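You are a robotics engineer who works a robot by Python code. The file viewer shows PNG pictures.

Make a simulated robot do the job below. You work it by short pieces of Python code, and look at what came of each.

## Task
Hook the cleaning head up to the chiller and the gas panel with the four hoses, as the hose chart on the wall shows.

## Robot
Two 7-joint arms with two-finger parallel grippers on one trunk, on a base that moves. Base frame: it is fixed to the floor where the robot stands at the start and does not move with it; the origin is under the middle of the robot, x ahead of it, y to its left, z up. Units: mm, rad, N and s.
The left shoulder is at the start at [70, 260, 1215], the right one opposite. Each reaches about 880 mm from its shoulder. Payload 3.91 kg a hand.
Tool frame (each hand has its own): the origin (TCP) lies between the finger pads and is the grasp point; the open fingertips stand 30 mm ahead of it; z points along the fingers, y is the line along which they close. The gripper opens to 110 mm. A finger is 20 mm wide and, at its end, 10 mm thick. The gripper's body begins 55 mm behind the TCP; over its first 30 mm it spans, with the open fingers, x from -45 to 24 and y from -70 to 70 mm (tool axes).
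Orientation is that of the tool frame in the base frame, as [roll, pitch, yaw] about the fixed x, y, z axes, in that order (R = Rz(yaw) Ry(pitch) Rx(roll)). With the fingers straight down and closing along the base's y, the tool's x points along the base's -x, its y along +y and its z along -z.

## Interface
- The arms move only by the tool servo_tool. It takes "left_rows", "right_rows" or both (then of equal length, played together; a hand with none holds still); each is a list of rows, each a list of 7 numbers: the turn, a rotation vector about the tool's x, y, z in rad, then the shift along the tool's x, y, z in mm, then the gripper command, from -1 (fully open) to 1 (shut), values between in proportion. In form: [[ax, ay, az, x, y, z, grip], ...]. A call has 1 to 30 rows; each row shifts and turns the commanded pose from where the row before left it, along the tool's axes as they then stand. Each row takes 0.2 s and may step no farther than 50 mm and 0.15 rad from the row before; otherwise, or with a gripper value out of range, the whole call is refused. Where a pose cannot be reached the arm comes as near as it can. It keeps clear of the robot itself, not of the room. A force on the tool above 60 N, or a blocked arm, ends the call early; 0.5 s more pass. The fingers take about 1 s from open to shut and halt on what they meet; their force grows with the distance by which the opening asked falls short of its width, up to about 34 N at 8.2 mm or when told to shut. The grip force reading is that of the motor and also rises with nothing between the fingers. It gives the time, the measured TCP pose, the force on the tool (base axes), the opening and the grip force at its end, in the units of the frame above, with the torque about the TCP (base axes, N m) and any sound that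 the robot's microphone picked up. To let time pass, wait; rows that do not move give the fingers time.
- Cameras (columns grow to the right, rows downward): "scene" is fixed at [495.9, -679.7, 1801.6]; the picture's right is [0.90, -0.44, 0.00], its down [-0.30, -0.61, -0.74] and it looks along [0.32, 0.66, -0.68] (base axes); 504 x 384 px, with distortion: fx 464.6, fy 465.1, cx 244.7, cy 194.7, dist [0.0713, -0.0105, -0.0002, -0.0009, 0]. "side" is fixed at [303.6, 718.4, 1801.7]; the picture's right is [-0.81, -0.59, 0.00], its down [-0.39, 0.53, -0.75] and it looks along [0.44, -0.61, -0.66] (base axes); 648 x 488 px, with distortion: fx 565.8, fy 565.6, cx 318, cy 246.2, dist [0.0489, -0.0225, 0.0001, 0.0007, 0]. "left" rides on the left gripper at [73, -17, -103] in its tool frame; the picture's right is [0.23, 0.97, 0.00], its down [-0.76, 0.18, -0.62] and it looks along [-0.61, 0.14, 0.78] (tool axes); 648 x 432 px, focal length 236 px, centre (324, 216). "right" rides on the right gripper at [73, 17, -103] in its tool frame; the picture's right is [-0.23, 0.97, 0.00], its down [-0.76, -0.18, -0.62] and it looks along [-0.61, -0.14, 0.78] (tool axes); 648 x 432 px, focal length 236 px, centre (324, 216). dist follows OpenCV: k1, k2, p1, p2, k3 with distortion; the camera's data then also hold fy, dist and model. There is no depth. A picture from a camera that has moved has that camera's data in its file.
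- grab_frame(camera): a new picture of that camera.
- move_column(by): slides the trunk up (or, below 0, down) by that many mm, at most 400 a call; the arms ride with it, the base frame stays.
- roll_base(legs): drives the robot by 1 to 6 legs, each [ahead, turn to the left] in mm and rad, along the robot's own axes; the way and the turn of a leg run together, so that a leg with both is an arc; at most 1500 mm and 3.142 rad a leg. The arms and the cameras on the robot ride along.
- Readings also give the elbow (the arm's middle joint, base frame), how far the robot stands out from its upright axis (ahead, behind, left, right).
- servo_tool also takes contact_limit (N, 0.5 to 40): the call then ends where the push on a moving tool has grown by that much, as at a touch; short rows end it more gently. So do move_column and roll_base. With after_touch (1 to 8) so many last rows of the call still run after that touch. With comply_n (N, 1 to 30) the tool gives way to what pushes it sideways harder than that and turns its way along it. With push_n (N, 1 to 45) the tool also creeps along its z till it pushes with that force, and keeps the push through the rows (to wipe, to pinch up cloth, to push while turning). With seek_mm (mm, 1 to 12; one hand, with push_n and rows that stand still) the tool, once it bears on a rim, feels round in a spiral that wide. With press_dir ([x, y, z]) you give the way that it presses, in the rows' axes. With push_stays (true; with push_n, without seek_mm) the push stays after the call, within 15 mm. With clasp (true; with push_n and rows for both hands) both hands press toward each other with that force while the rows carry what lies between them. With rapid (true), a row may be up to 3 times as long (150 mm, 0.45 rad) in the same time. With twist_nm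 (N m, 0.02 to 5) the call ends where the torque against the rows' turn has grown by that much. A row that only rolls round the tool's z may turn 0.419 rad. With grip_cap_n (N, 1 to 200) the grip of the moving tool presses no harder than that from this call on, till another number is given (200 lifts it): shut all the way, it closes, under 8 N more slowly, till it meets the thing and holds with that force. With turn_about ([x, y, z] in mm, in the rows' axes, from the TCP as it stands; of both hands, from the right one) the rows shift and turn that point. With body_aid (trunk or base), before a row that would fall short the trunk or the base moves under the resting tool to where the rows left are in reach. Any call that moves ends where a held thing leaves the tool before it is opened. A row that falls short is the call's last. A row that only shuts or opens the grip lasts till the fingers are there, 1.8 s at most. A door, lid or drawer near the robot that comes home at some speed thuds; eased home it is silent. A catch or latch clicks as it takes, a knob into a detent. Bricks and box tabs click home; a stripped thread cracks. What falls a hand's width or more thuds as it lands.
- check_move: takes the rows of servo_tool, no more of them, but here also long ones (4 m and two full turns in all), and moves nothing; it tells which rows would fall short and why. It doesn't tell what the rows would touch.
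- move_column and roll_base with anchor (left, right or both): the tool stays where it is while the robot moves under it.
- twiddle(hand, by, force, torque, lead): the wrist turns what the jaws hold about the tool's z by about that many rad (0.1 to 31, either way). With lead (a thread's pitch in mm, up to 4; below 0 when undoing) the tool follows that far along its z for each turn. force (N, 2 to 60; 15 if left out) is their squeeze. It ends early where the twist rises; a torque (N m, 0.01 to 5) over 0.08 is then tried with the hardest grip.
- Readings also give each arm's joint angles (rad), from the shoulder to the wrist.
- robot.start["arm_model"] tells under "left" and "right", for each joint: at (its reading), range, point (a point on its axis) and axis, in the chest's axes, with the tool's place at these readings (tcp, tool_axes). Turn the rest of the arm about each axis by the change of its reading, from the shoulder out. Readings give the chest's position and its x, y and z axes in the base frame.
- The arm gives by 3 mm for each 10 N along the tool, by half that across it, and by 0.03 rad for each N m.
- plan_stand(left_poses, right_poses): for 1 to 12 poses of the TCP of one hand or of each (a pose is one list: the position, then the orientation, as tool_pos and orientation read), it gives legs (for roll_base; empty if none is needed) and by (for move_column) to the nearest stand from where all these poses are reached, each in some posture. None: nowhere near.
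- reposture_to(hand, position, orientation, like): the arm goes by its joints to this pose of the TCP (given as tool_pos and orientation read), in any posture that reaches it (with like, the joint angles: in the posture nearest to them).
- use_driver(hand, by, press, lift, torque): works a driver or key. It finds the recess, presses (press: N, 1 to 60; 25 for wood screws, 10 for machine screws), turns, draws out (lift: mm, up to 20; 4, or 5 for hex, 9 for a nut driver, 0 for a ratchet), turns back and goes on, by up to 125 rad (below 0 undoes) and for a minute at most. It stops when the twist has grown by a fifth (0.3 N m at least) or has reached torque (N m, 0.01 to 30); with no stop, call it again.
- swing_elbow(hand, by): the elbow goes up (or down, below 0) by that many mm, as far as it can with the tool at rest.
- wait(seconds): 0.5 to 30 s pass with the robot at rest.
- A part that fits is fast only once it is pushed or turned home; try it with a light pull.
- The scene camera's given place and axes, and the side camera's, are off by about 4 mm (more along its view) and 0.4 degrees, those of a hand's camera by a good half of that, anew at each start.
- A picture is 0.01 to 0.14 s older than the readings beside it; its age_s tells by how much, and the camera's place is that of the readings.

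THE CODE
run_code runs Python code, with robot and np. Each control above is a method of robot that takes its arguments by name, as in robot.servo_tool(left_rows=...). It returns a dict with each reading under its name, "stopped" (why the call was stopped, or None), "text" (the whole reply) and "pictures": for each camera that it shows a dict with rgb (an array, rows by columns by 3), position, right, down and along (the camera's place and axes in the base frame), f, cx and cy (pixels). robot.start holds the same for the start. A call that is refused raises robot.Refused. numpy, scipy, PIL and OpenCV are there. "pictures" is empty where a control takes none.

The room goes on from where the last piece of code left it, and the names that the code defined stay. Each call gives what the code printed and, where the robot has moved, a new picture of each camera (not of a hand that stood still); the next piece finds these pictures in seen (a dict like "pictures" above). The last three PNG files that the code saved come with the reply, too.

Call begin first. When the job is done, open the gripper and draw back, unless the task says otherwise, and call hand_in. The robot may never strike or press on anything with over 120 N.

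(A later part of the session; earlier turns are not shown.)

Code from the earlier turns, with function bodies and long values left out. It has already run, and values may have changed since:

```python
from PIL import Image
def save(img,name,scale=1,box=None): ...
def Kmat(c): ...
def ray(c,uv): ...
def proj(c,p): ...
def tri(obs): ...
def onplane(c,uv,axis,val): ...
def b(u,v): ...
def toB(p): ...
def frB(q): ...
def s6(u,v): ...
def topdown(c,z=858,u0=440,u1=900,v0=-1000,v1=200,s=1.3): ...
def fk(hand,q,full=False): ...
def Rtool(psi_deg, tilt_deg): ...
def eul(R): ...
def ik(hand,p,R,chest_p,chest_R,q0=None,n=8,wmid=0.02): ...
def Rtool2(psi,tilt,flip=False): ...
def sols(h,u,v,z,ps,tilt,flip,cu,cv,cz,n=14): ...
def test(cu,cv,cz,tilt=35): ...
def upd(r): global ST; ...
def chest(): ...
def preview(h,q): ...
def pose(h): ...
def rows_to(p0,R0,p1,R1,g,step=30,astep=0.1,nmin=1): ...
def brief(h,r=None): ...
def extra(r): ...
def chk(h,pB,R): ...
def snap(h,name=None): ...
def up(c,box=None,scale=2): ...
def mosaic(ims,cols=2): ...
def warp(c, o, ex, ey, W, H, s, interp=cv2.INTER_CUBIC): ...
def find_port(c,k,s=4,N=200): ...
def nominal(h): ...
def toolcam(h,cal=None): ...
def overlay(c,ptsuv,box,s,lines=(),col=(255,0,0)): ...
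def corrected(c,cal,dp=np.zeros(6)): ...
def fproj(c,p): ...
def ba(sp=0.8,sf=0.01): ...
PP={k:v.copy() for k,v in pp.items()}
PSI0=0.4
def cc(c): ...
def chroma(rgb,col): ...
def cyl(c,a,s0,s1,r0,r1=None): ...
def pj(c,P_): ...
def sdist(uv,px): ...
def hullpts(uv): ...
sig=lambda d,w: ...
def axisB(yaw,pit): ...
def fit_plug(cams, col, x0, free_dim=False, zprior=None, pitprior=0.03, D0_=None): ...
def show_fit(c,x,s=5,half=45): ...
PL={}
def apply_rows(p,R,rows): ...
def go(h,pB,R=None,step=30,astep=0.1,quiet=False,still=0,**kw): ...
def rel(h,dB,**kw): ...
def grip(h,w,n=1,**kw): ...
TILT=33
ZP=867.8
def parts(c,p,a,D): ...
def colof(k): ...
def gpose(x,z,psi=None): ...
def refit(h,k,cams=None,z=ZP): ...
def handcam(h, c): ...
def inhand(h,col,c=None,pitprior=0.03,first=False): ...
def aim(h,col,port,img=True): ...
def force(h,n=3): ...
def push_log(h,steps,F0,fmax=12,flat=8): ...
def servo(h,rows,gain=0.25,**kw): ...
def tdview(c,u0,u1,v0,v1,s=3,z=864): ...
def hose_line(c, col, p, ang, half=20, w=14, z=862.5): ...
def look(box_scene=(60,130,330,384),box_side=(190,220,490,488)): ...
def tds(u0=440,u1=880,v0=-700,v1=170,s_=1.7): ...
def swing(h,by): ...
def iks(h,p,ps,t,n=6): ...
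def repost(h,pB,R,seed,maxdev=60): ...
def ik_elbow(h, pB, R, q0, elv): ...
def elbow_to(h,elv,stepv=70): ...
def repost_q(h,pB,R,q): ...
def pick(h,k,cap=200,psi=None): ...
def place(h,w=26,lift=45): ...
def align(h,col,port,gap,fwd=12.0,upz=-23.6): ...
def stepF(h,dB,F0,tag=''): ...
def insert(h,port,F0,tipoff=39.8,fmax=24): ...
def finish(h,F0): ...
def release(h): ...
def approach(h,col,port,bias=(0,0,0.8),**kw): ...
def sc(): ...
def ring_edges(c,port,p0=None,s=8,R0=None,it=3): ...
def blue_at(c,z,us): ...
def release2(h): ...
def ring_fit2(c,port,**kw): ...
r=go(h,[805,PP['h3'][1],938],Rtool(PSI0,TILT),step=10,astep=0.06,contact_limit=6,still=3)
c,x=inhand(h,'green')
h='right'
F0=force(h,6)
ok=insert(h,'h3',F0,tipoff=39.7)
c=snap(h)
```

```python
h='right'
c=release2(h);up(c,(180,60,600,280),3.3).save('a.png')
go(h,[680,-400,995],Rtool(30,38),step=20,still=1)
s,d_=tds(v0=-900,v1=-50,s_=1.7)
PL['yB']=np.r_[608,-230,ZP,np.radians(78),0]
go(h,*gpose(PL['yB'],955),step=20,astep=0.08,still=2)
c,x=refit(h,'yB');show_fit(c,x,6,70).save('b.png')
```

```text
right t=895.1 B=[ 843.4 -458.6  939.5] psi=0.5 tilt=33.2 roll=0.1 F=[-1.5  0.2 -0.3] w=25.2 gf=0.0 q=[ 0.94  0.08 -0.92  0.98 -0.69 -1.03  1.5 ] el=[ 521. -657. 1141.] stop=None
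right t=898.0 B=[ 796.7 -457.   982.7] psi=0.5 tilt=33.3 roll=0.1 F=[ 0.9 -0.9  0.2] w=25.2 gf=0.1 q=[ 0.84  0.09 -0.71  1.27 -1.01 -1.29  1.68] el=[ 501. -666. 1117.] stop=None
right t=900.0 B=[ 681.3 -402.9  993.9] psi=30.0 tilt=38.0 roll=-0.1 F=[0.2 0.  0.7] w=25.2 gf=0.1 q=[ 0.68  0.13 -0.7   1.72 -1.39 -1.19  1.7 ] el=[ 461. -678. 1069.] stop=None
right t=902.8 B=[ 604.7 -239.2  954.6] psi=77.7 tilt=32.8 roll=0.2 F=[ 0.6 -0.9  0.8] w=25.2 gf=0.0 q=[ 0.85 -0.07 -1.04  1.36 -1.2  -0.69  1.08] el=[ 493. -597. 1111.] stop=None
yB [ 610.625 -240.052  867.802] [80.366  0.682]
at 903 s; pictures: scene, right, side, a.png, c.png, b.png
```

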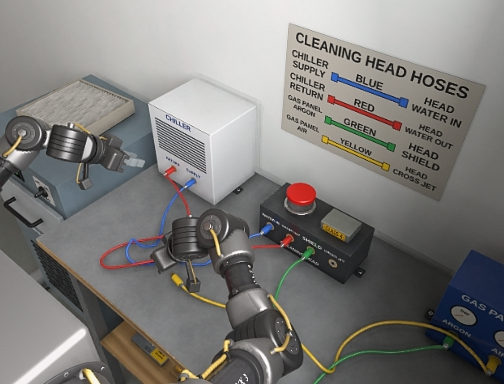

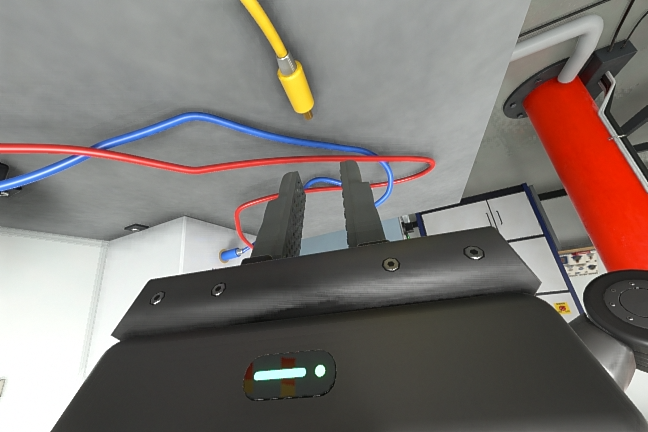

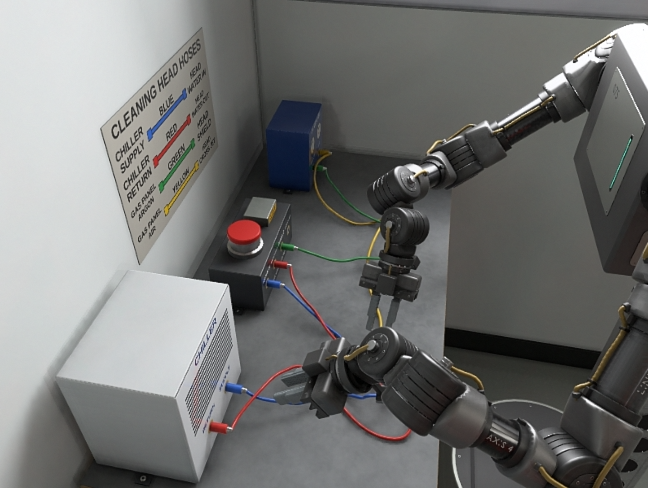

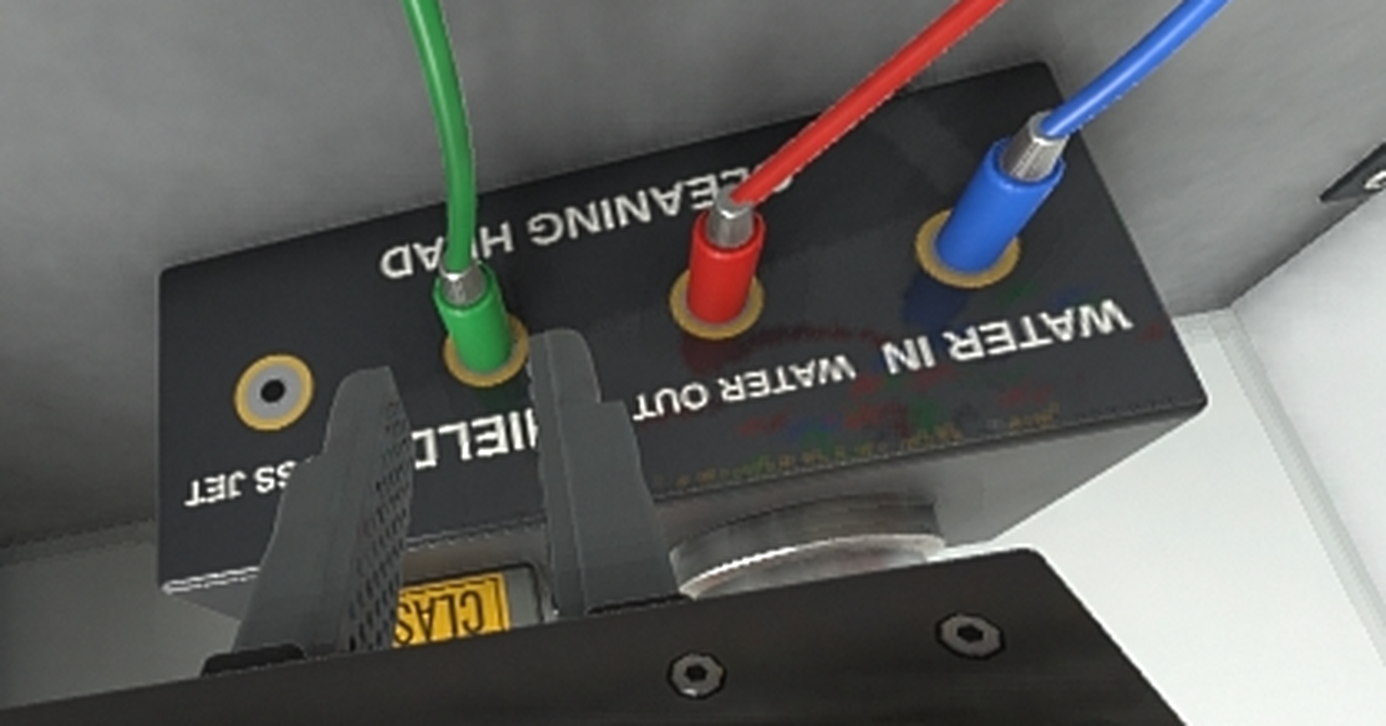

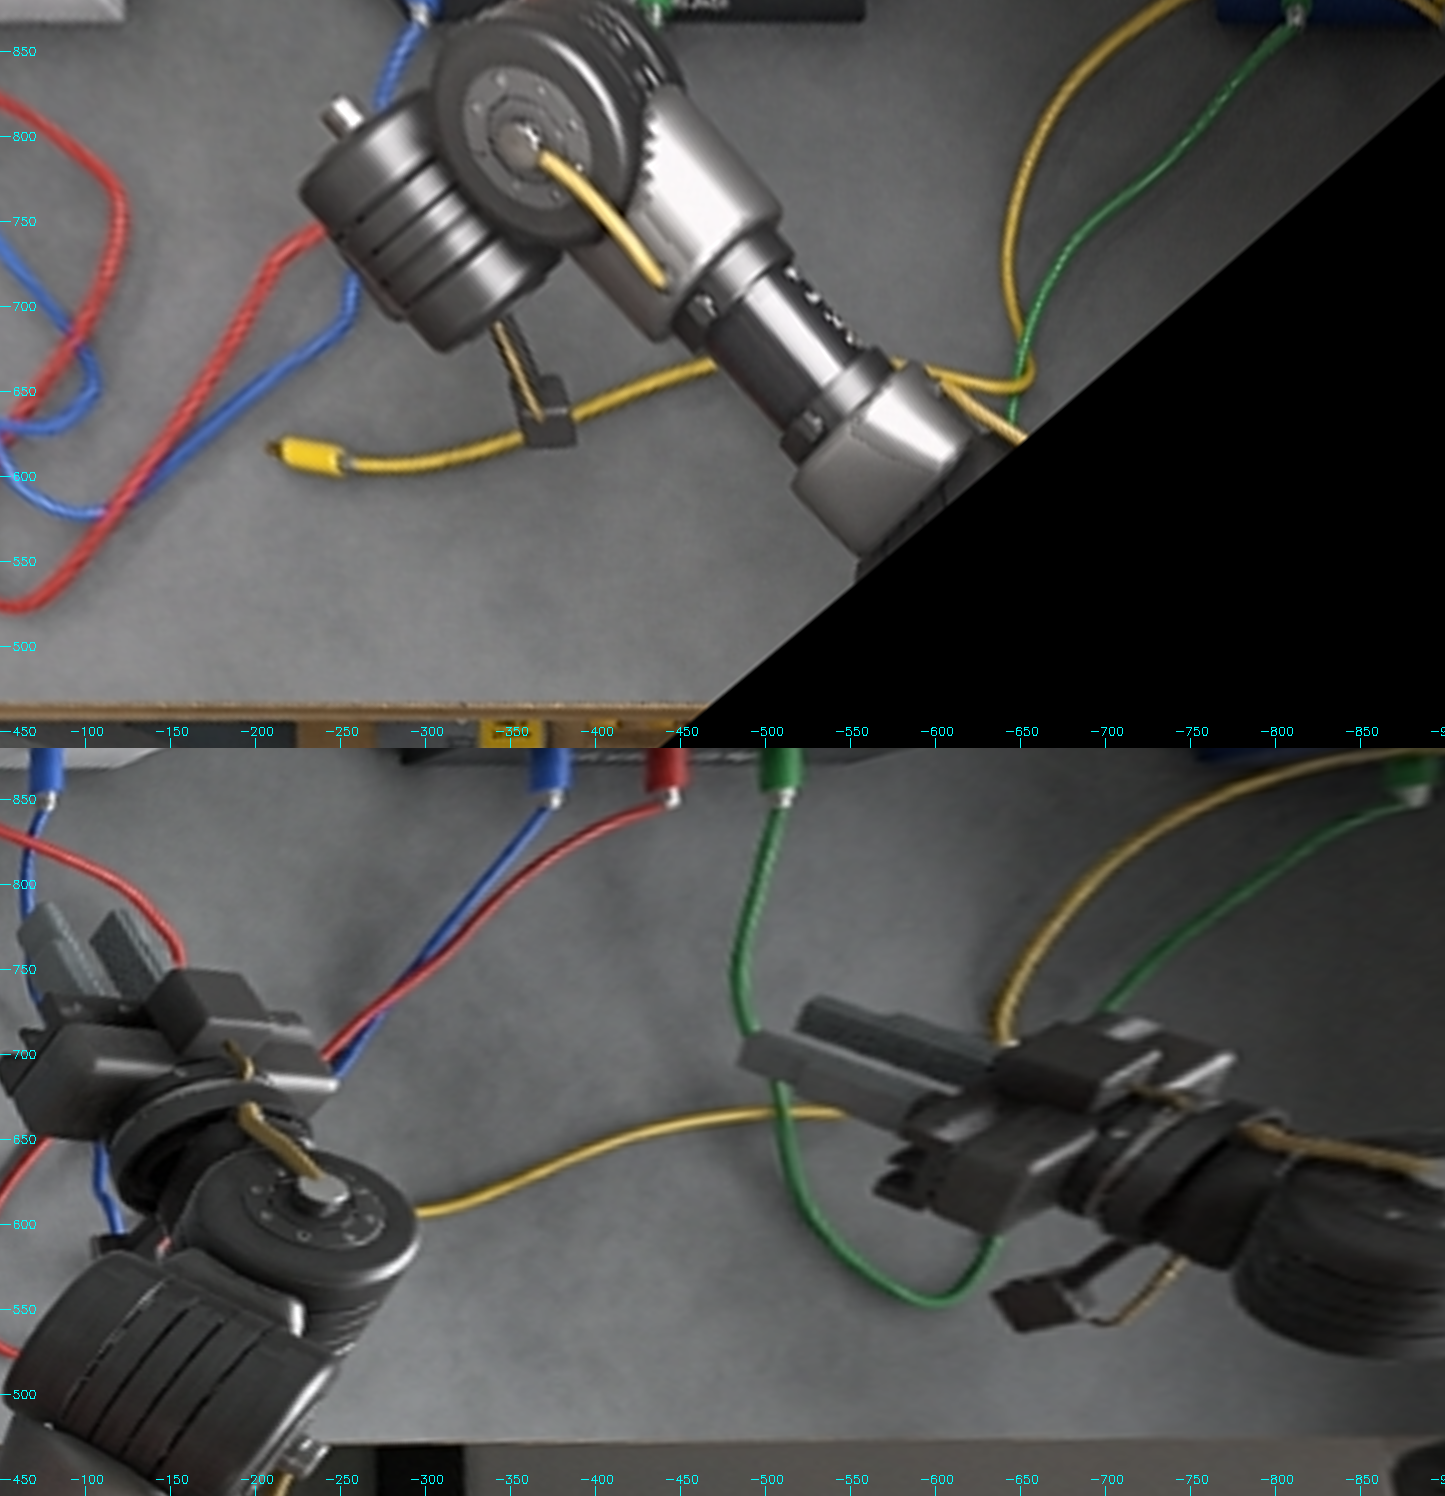

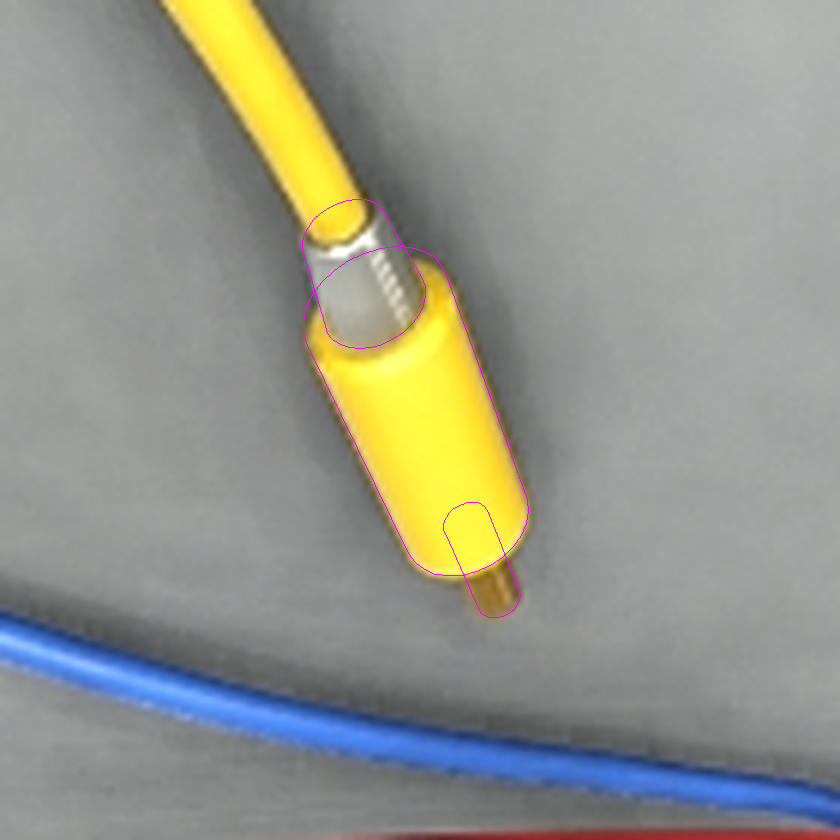

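```python
h='right'
go(h,*gpose(PL['yB'],918),step=12,still=3)
c,x=refit(h,'yB');show_fit(c,x,6,70).save('a.png')
PL['yB'][:3]-=1.5*axisB(PL['yB'][3],0)
ok=pick(h,'yB');print(ok)
if ok:
    r=rel(h,[0,-3,30],step=6,still=2,contact_limit=6)
    c,x=inhand(h,'yellow');show_fit(c,x,7,50).save('b.png')
    if not r['stopped']: r=go(h,[660,-310,975],Rtool(50,36),step=15,astep=0.07,contact_limit=6)
    if not r['stopped']: r=go(h,[745,-430,985],Rtool(15,40),step=15,astep=0.07,contact_limit=6)
    if not r['stopped']: r=go(h,[775,-520,975],Rtool(3,38),step=15,astep=0.07,contact_limit=6,still=1)
    tds(v0=-900,v1=-50,s_=1.7)
```

```text
right t=904.2 B=[ 607.5 -250.6  919.7] psi=80.3 tilt=32.8 roll=0.2 F=[-0.4  0.2  0.3] w=25.2 gf=0.0 q=[ 0.81 -0.04 -1.07  1.29 -1.11 -0.64  0.92] el=[ 487. -607. 1102.] stop=None
yB [ 609.001 -243.552  867.801] [80.433  0.652]
right t=906.6 B=[ 606.  -257.8  891.5] psi=80.7 tilt=33.1 roll=-0.2 F=[-0.1  0.3 -0.6] w=25.2 gf=0.0 q=[ 0.78 -0.02 -1.1   1.25 -1.02 -0.61  0.83] el=[ 478. -618. 1088.] stop=None
right t=907.6 B=[ 606.3 -257.7  891.3] psi=80.7 tilt=33.1 roll=-0.2 F=[-0.4  0.5 -0.7] w=14.1 gf=33.8 q=[ 0.78 -0.02 -1.1   1.25 -1.02 -0.61  0.83] el=[ 478. -618. 1088.] stop=None
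True
right t=909.4 B=[ 606.8 -261.4  921.8] psi=80.7 tilt=33.1 roll=-0.2 F=[ 0.1 -0.6 -0.8] w=14.1 gf=34.4 q=[ 0.81 -0.01 -1.06  1.33 -1.12 -0.63  0.93] el=[ 485. -619. 1099.] stop=None
in hand: fwd 15.5 lat -1.6 up -23.7 dyaw -5.7 pitch 3.3
right t=913.4 B=[ 659.4 -310.5  977.3] psi=49.9 tilt=36.3 roll=-0.0 F=[-0.  -0.1 -0.4] w=14.0 gf=33.7 q=[ 0.79  0.06 -0.93  1.56 -1.16 -0.95  1.41] el=[ 483. -652. 1095.] stop=None
right t=919.9 B=[ 743.5 -432.6  983.2] psi=14.8 tilt=40.0 roll=0.2 F=[ 0.1 -0.4  0.4] w=14.0 gf=34.3 q=[ 0.76  0.21 -0.85  1.58 -0.94 -1.21  1.6 ] el=[ 476. -703. 1091.] stop=None
right t=924.2 B=[ 774.9 -519.8  974. ] psi=2.9 tilt=38.3 roll=-0.2 F=[ 0.2  0.1 -0.1] w=14.0 gf=34.2 q=[ 0.74  0.28 -0.72  1.53 -0.99 -1.24  1.67] el=[ 472. -736. 1091.] stop=None
at 924 s; pictures: scene, right, side, a.png, b.png, c.png
```

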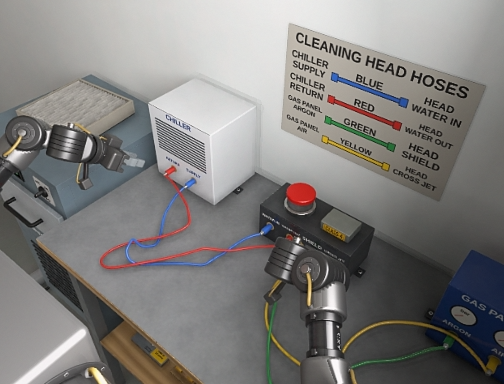

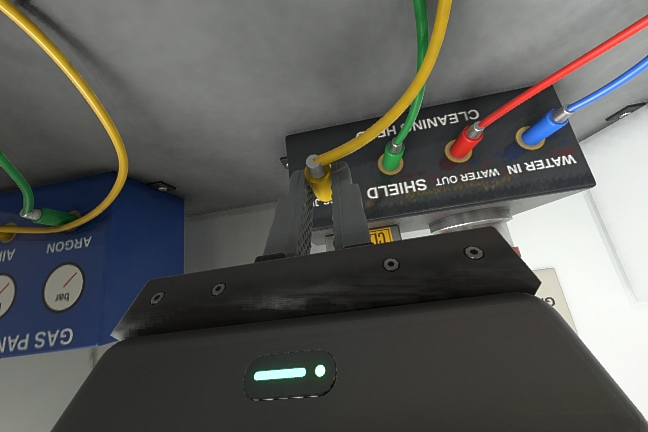

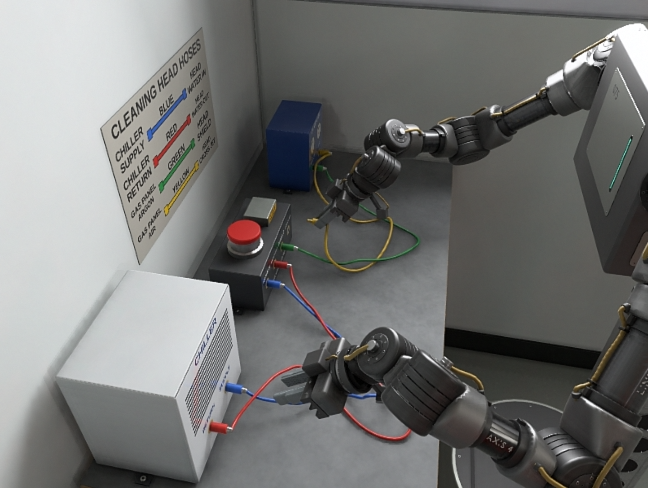

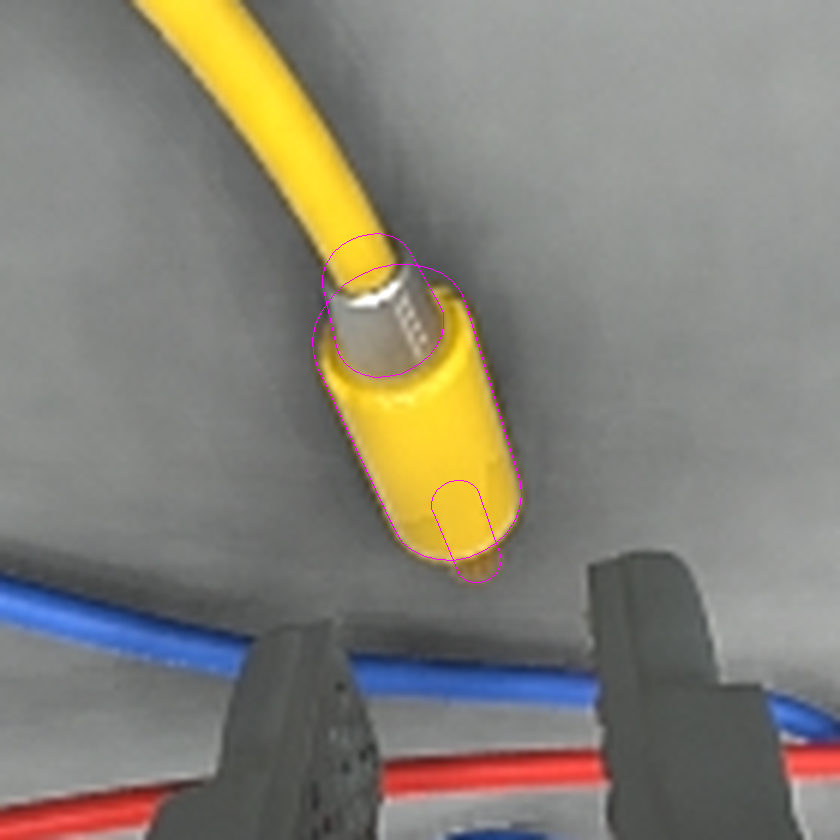

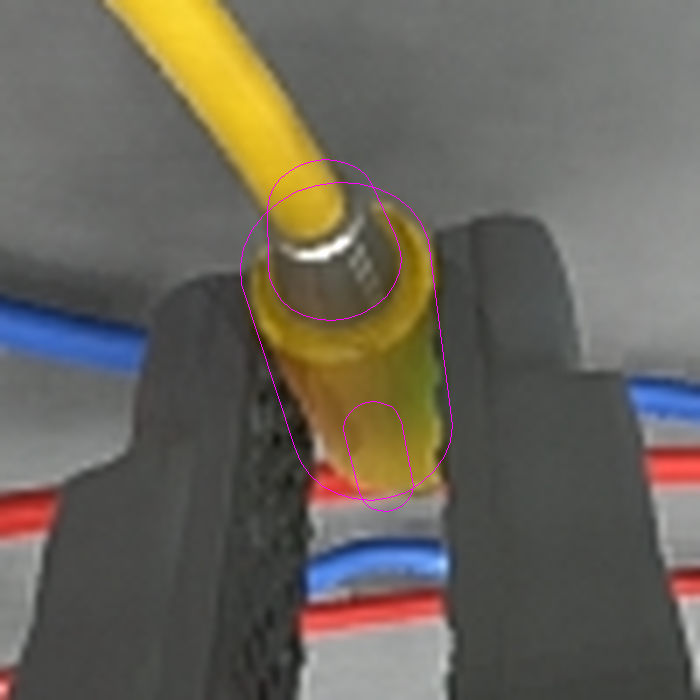

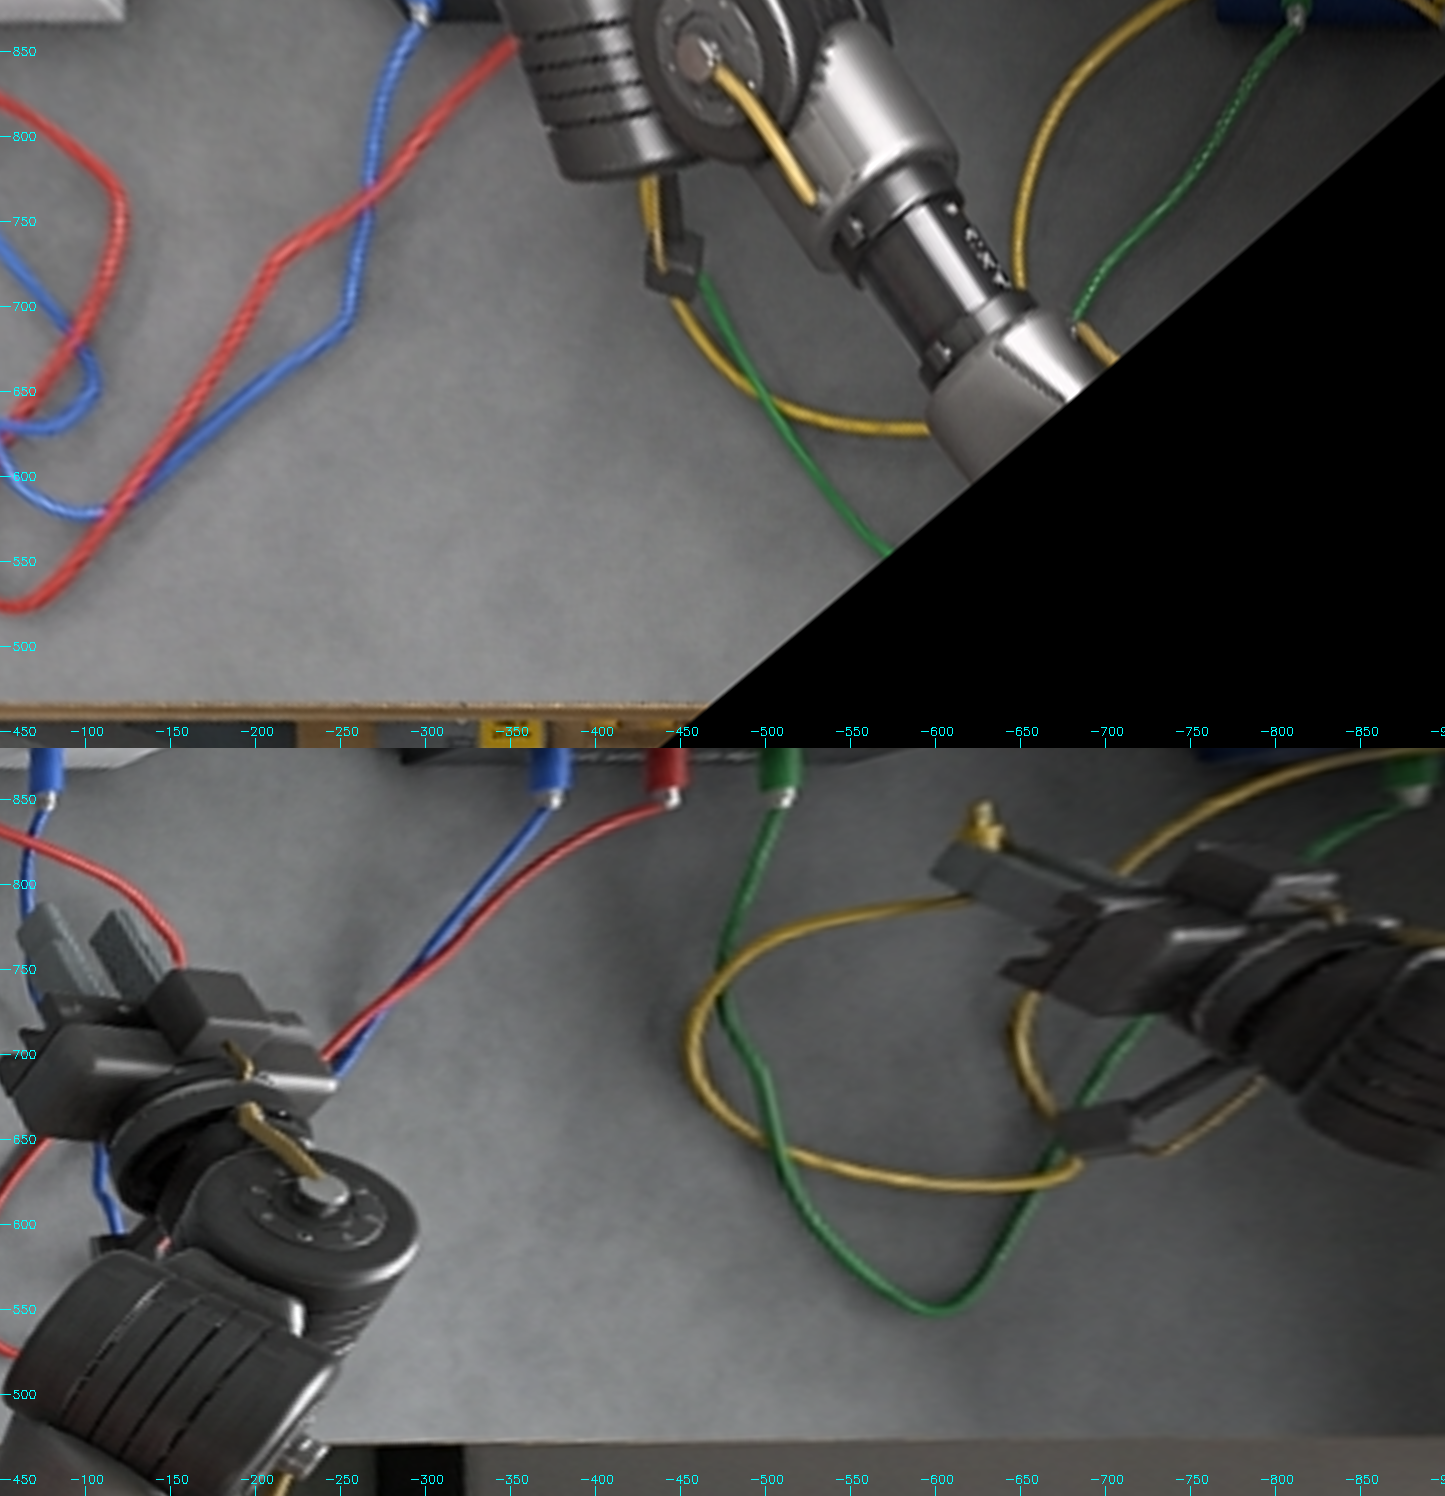

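```python
h='right'
r=go(h,[802,PP['h4'][1],938],Rtool(PSI0,TILT),step=10,astep=0.06,contact_limit=6,still=3)
c,x=inhand(h,'yellow');show_fit(c,x,7,50).save('b.png')
if not r['stopped']:
    d=approach(h,'yellow','h4',fwd=15.0,bias=(0,0,0.3));print(d);brief(h)
```

```text
right t=926.8 B=[ 801.5 -521.   937.4] psi=0.4 tilt=32.9 roll=0.1 F=[-0.1  0.  -0.3] w=14.0 gf=34.3 q=[ 0.8   0.24 -0.78  1.29 -0.87 -1.14  1.58] el=[ 488. -723. 1105.] stop=None
in hand: fwd 15.1 lat -1.5 up -23.7 dyaw -5.5 pitch 3.0
  template [ 870.499 -521.353  913.785]
h4 [ 870.499 -521.183  913.706] R 10.4 n 36
port seen [ 870.499 -521.183  913.706] tip [ 845.116 -520.446  914.25 ] d [25.383 -0.807 -0.544]
  template [ 870.499 -521.353  913.985]
h4 [ 870.499 -521.126  913.996] R 10.4 n 25
port seen [ 870.499 -521.126  913.996] tip [ 860.499 -521.253  914.006] d [10.     0.085 -0.01 ]
  template [ 870.499 -521.353  913.985]
h4 [ 870.499 -520.918  914.218] R 10.4 n 23
port seen [ 870.499 -520.918  914.218] tip [ 864.499 -521.168  914.296] d [ 6.     0.208 -0.078]
[-0.     0.208  0.222]
right t=929.6 B=[ 821.5 -522.6  938.1] psi=0.4 tilt=32.9 roll=0.1 F=[ 0.7  0.  -0.4] w=14.0 gf=33.9 q=[ 0.84  0.22 -0.8   1.2  -0.82 -1.09  1.53] el=[ 496. -714. 1118.] stop=None
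at 930 s; pictures: scene, right, side, b.png, a.png
```

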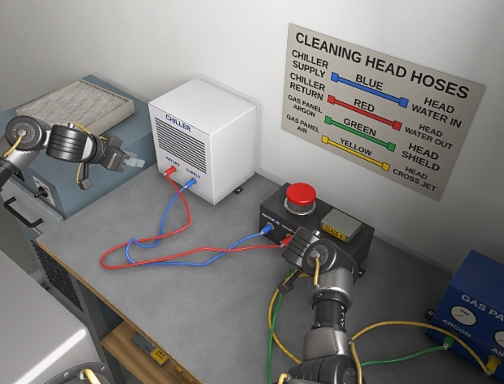

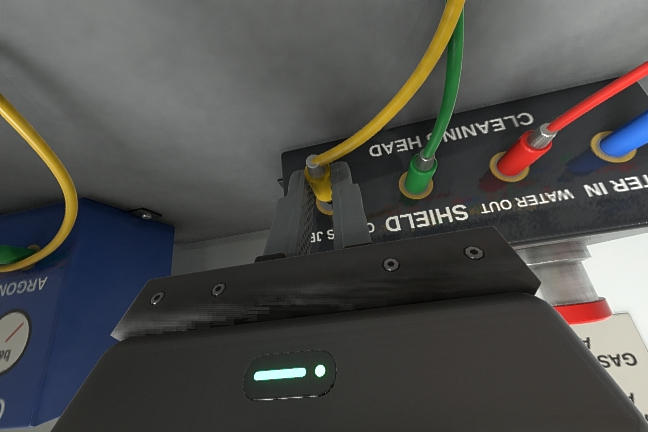

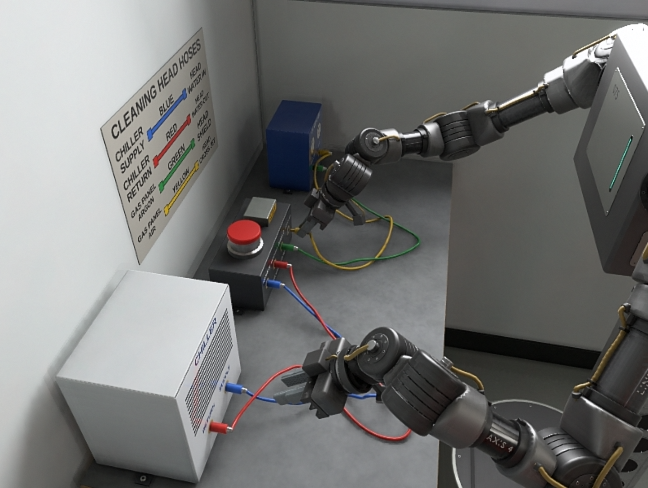

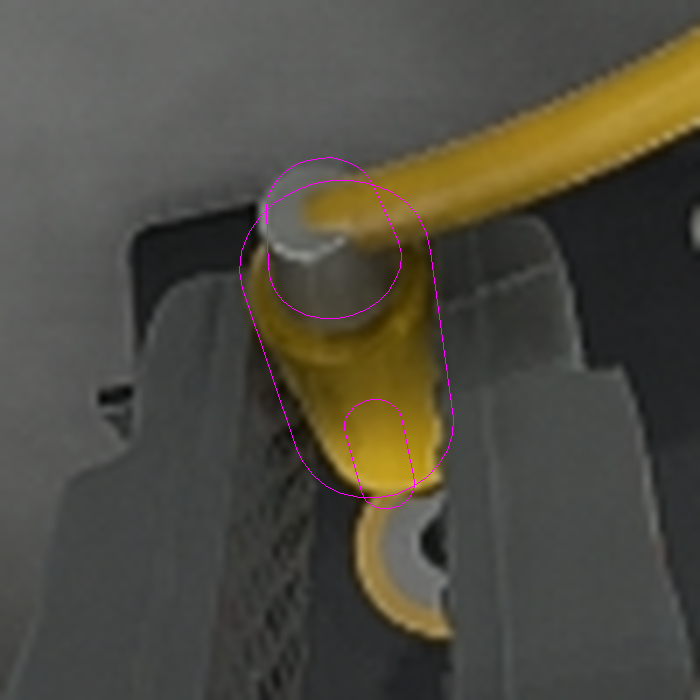

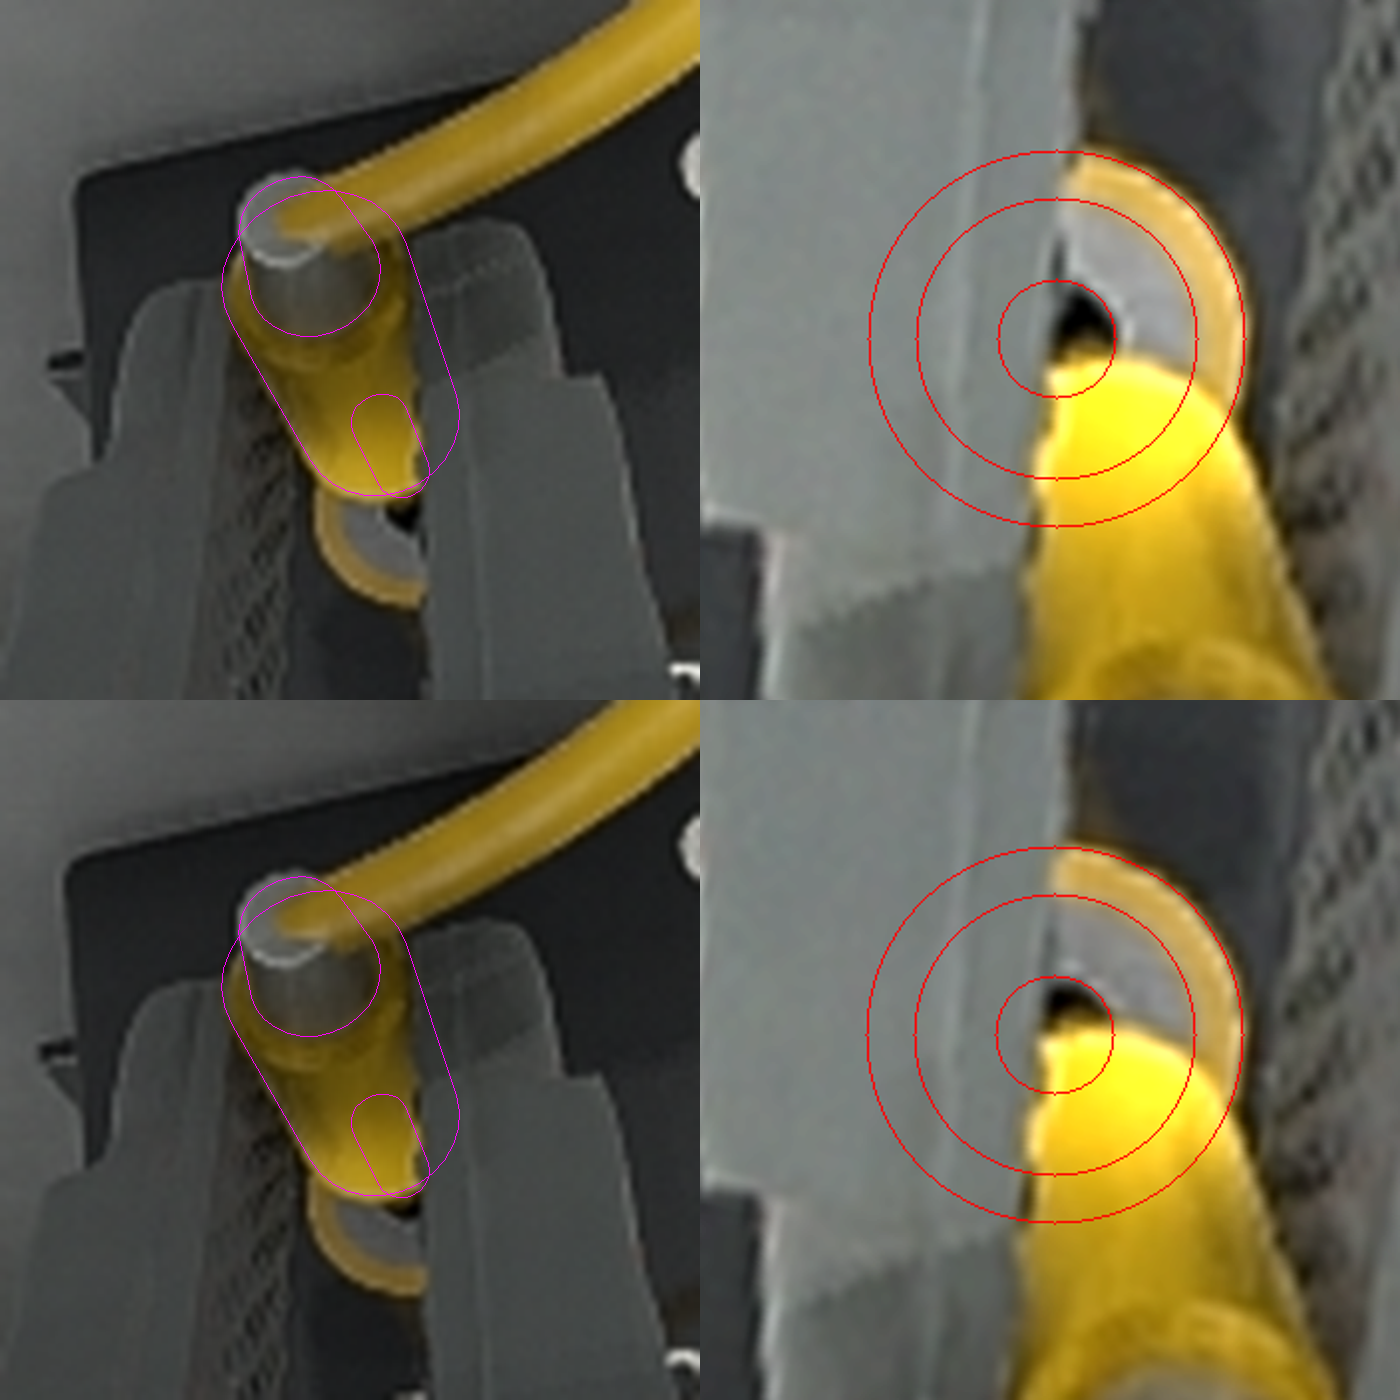

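```python
h='right'
rel(h,[0,0.3,-0.4],step=2,still=3,gain=0,quiet=True)
F0=force(h,6);print(F0)
ok=insert(h,'h4',F0,tipoff=43.2)
if ok: held=finish(h,F0)
c=snap(h);up(c,(230,110,420,270),5).save('a.png')
```

```text
[-0.081  0.802 -1.5  ]
0 cmd [ 822.7 -521.2  937.5] meas [ 822.4 -522.7  938.5] F [ 0.  -0.4  1.7] w 14.0
1 cmd [ 824.2 -521.1  937.8] meas [ 823.8 -521.2  937.3] F [ 0.6 -0.4  1. ] w 14.0
2 cmd [ 825.7 -521.1  937.8] meas [ 825.7 -520.9  937.1] F [-0.7 -0.6  1.7] w 14.0
3 cmd [ 827.2 -521.1  938. ] meas [ 828.8 -520.5  937.7] F [-1.4  0.2  1.4] w 14.0
4 cmd [ 828.7 -521.1  938. ] meas [ 829.3 -520.4  937.8] F [-1.4 -0.5  2. ] w 14.0
5 cmd [ 830.2 -521.1  938.3] meas [ 827.6 -520.2  937.7] F [-4.  -2.1  1.9] w 14.0
6 cmd [ 831.7 -521.4  938.6] meas [ 828.8 -519.5  938.7] F [-5.  -1.3  0.9] w 14.0
7 cmd [ 833.2 -521.4  938.6] meas [ 831.5 -520.4  938.2] F [-3.6 -1.6  1.4] w 14.0
8 cmd [ 834.7 -521.6  938.6] meas [ 832.3 -519.7  938. ] F [-4.8 -1.9  2.6] w 14.0
9 cmd [ 836.2 -521.9  939. ] meas [ 834.1 -520.6  939.2] F [-6.4 -1.5  0.2] w 14.0
10 cmd [ 837.7 -522.1  939. ] meas [ 834.7 -520.5  939.3] F [-8.7 -1.1 -0.1] w 14.0
11 cmd [ 839.2 -522.1  939. ] meas [ 834.  -521.9  937.2] F [-10.7  -0.6   2.5] w 14.0
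12 cmd [ 840.7 -522.1  939.4] meas [ 835.  -520.9  938.1] F [-13.9  -2.    0.3] w 14.0
  >> heard: snap
13 cmd [ 842.2 -522.4  939.4] meas [ 837.9 -520.5  937.6] F [-10.7  -2.    1.7] w 14.0
SNAP at depth 10.6
seat cmd [ 843.4 -522.4  939.4] meas [ 838.1 -520.6  937.7] F [-11.4  -1.5   0.7] w 14.0
seat cmd [ 844.6 -522.4  939.4] meas [ 838.4 -521.2  939.4] F [-11.5  -1.1   1.3] w 14.0
seat cmd [ 845.8 -522.4  939.4] meas [ 838.7 -521.2  939.4] F [-12.9  -1.    1.3] w 14.0
ease cmd [ 840.7 -522.4  939.4] meas [ 838.6 -521.   939.2] F [-1.8 -2.9  0.8] w 14.0
pull cmd [ 839.2 -522.4  939.4] meas [ 838.4 -521.1  939.1] F [0.7 1.1 0.3] w 14.0
pull cmd [ 837.7 -522.4  939.4] meas [ 838.4 -521.2  939. ] F [ 4.1  1.1 -0.4] w 14.0
pull cmd [ 836.2 -522.4  939.4] meas [ 838.3 -521.2  939. ] F [ 7.1  2.7 -1.2] w 14.0
held True
neutral cmd [ 838.7 -522.4  939.4] meas [ 838.4 -521.3  939.1] F [ 2.2  1.  -1.1] w 14.0
at 958 s; pictures: scene, right, side, a.png
```

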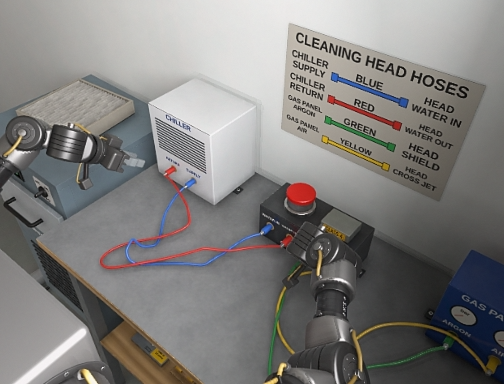

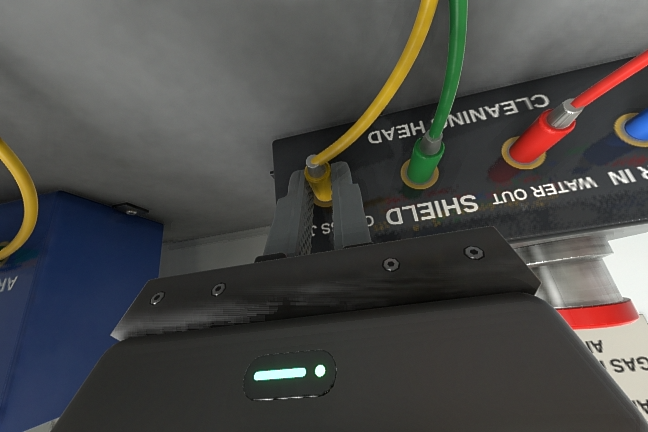

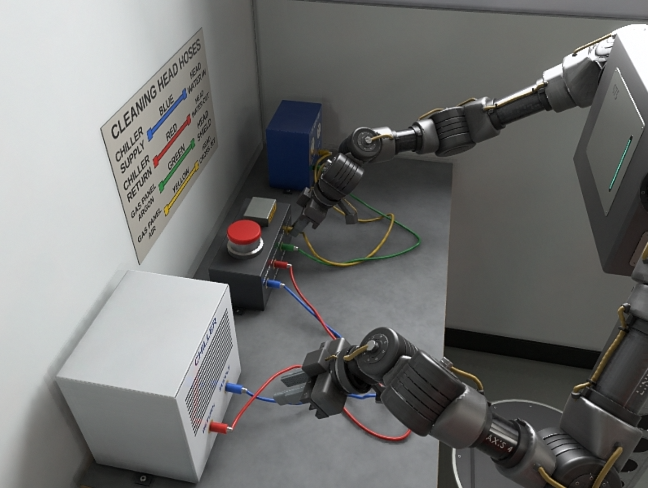

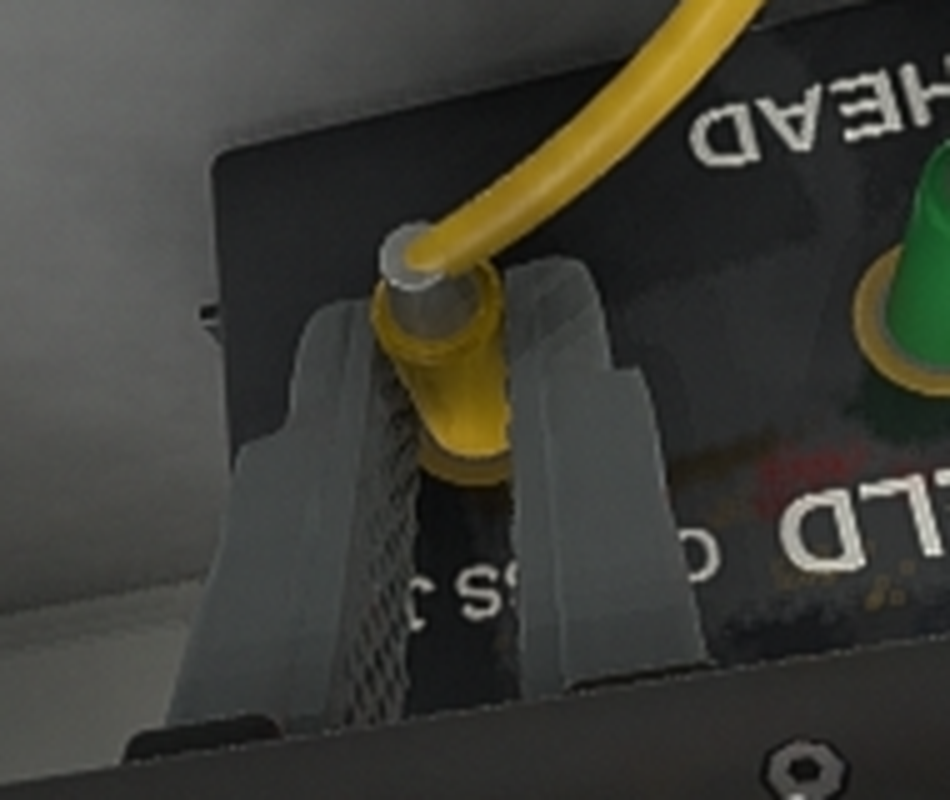

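```python
h='right'
c=release2(h)
go(h,[780,-430,1040],Rtool(0,45),step=20,still=2)
grip(h,90,2)
cH=cc(snap(h))
swing(h,-50)
go(h,[760,-700,1030],Rtool(-15,45),step=25,still=2)
cG=cc(snap(h))
h='left'
grip(h,90,2)
go(h,[770,0,1040],Rtool(-3,48),step=20,still=2)
cC=cc(snap(h))
def fr(c,v,z,W,H,s): return Image.fromarray(np.clip(warp(c,[871,v,z],[0,-1,0],[0,0,-1],W,H,s).astype(float)*1.2,0,255).astype(np.uint8))
mosaic([fr(cH,-425,905,1400,500,4.5),mosaic([fr(cC,0,905,700,500,3.6),fr(cG,-870,905,700,500,3.0)])],1).save('a.png')
```

```text
right t=958.5 B=[ 838.9 -521.7  938.8] psi=0.6 tilt=33.2 roll=-0.1 F=[ 0.6 -0.6  0.6] w=26.5 gf=0.0 q=[ 0.89  0.21 -0.84  1.11 -0.78 -1.03  1.5 ] el=[ 506. -706. 1128.] stop=None
right t=961.3 B=[ 791.1 -521.5  986.1] psi=0.6 tilt=33.2 roll=-0.1 F=[-0.   0.7  0.8] w=26.5 gf=0.0 q=[ 0.8   0.19 -0.58  1.38 -1.2  -1.28  1.74] el=[ 491. -707. 1105.] stop=None
right t=963.4 B=[ 780.5 -430.2 1038.9] psi=0.0 tilt=44.6 roll=0.1 F=[-0.5  0.1 -0.3] w=26.5 gf=0.0 q=[ 0.85  0.11 -0.81  1.51 -0.96 -1.42  1.78] el=[ 504. -672. 1116.] stop=None
right t=964.6 B=[ 780.1 -430.2 1038.5] psi=-0.0 tilt=44.5 roll=0.1 F=[ 0.6  0.6 -0.5] w=90.7 gf=0.0 q=[ 0.85  0.11 -0.81  1.51 -0.96 -1.42  1.78] el=[ 504. -672. 1116.] stop=None
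right t=966.2 B=[ 781.4 -429.9 1038.5] psi=0.1 tilt=44.4 roll=0.1 F=[0.3 1.2 0.3] w=90.7 gf=0.0 q=[ 0.7   0.09 -0.84  1.59  0.03 -1.48  0.83] el=[ 465. -658. 1074.] stop=None
right t=969.2 B=[ 760.  -700.5 1028.5] psi=-15.2 tilt=44.7 roll=0.1 F=[0.4 0.1 0.3] w=90.7 gf=0.1 q=[ 0.39  0.31 -0.26  1.85 -0.01 -1.47  0.57] el=[ 370. -763. 1025.] stop=None
left t=970.3 B=[ 714.5   19.5 1052.4] psi=-4.7 tilt=50.0 roll=0.1 F=[-0.  -0.1 -0.1] w=90.0 gf=0.1 q=[ 0.36  0.65  0.07  1.86 -1.19 -0.84  1.32] el=[ 323.   99. 1078.] stop=None
left t=971.6 B=[ 771.     2.  1041.5] psi=-3.2 tilt=48.1 roll=0.3 F=[-1.3  0.1  0.5] w=90.0 gf=0.1 q=[ 0.5   0.56 -0.05  1.66 -1.07 -0.92  1.19] el=[ 368.   69. 1084.] stop=None
at 972 s; pictures: scene, right, left, side, a.png
```

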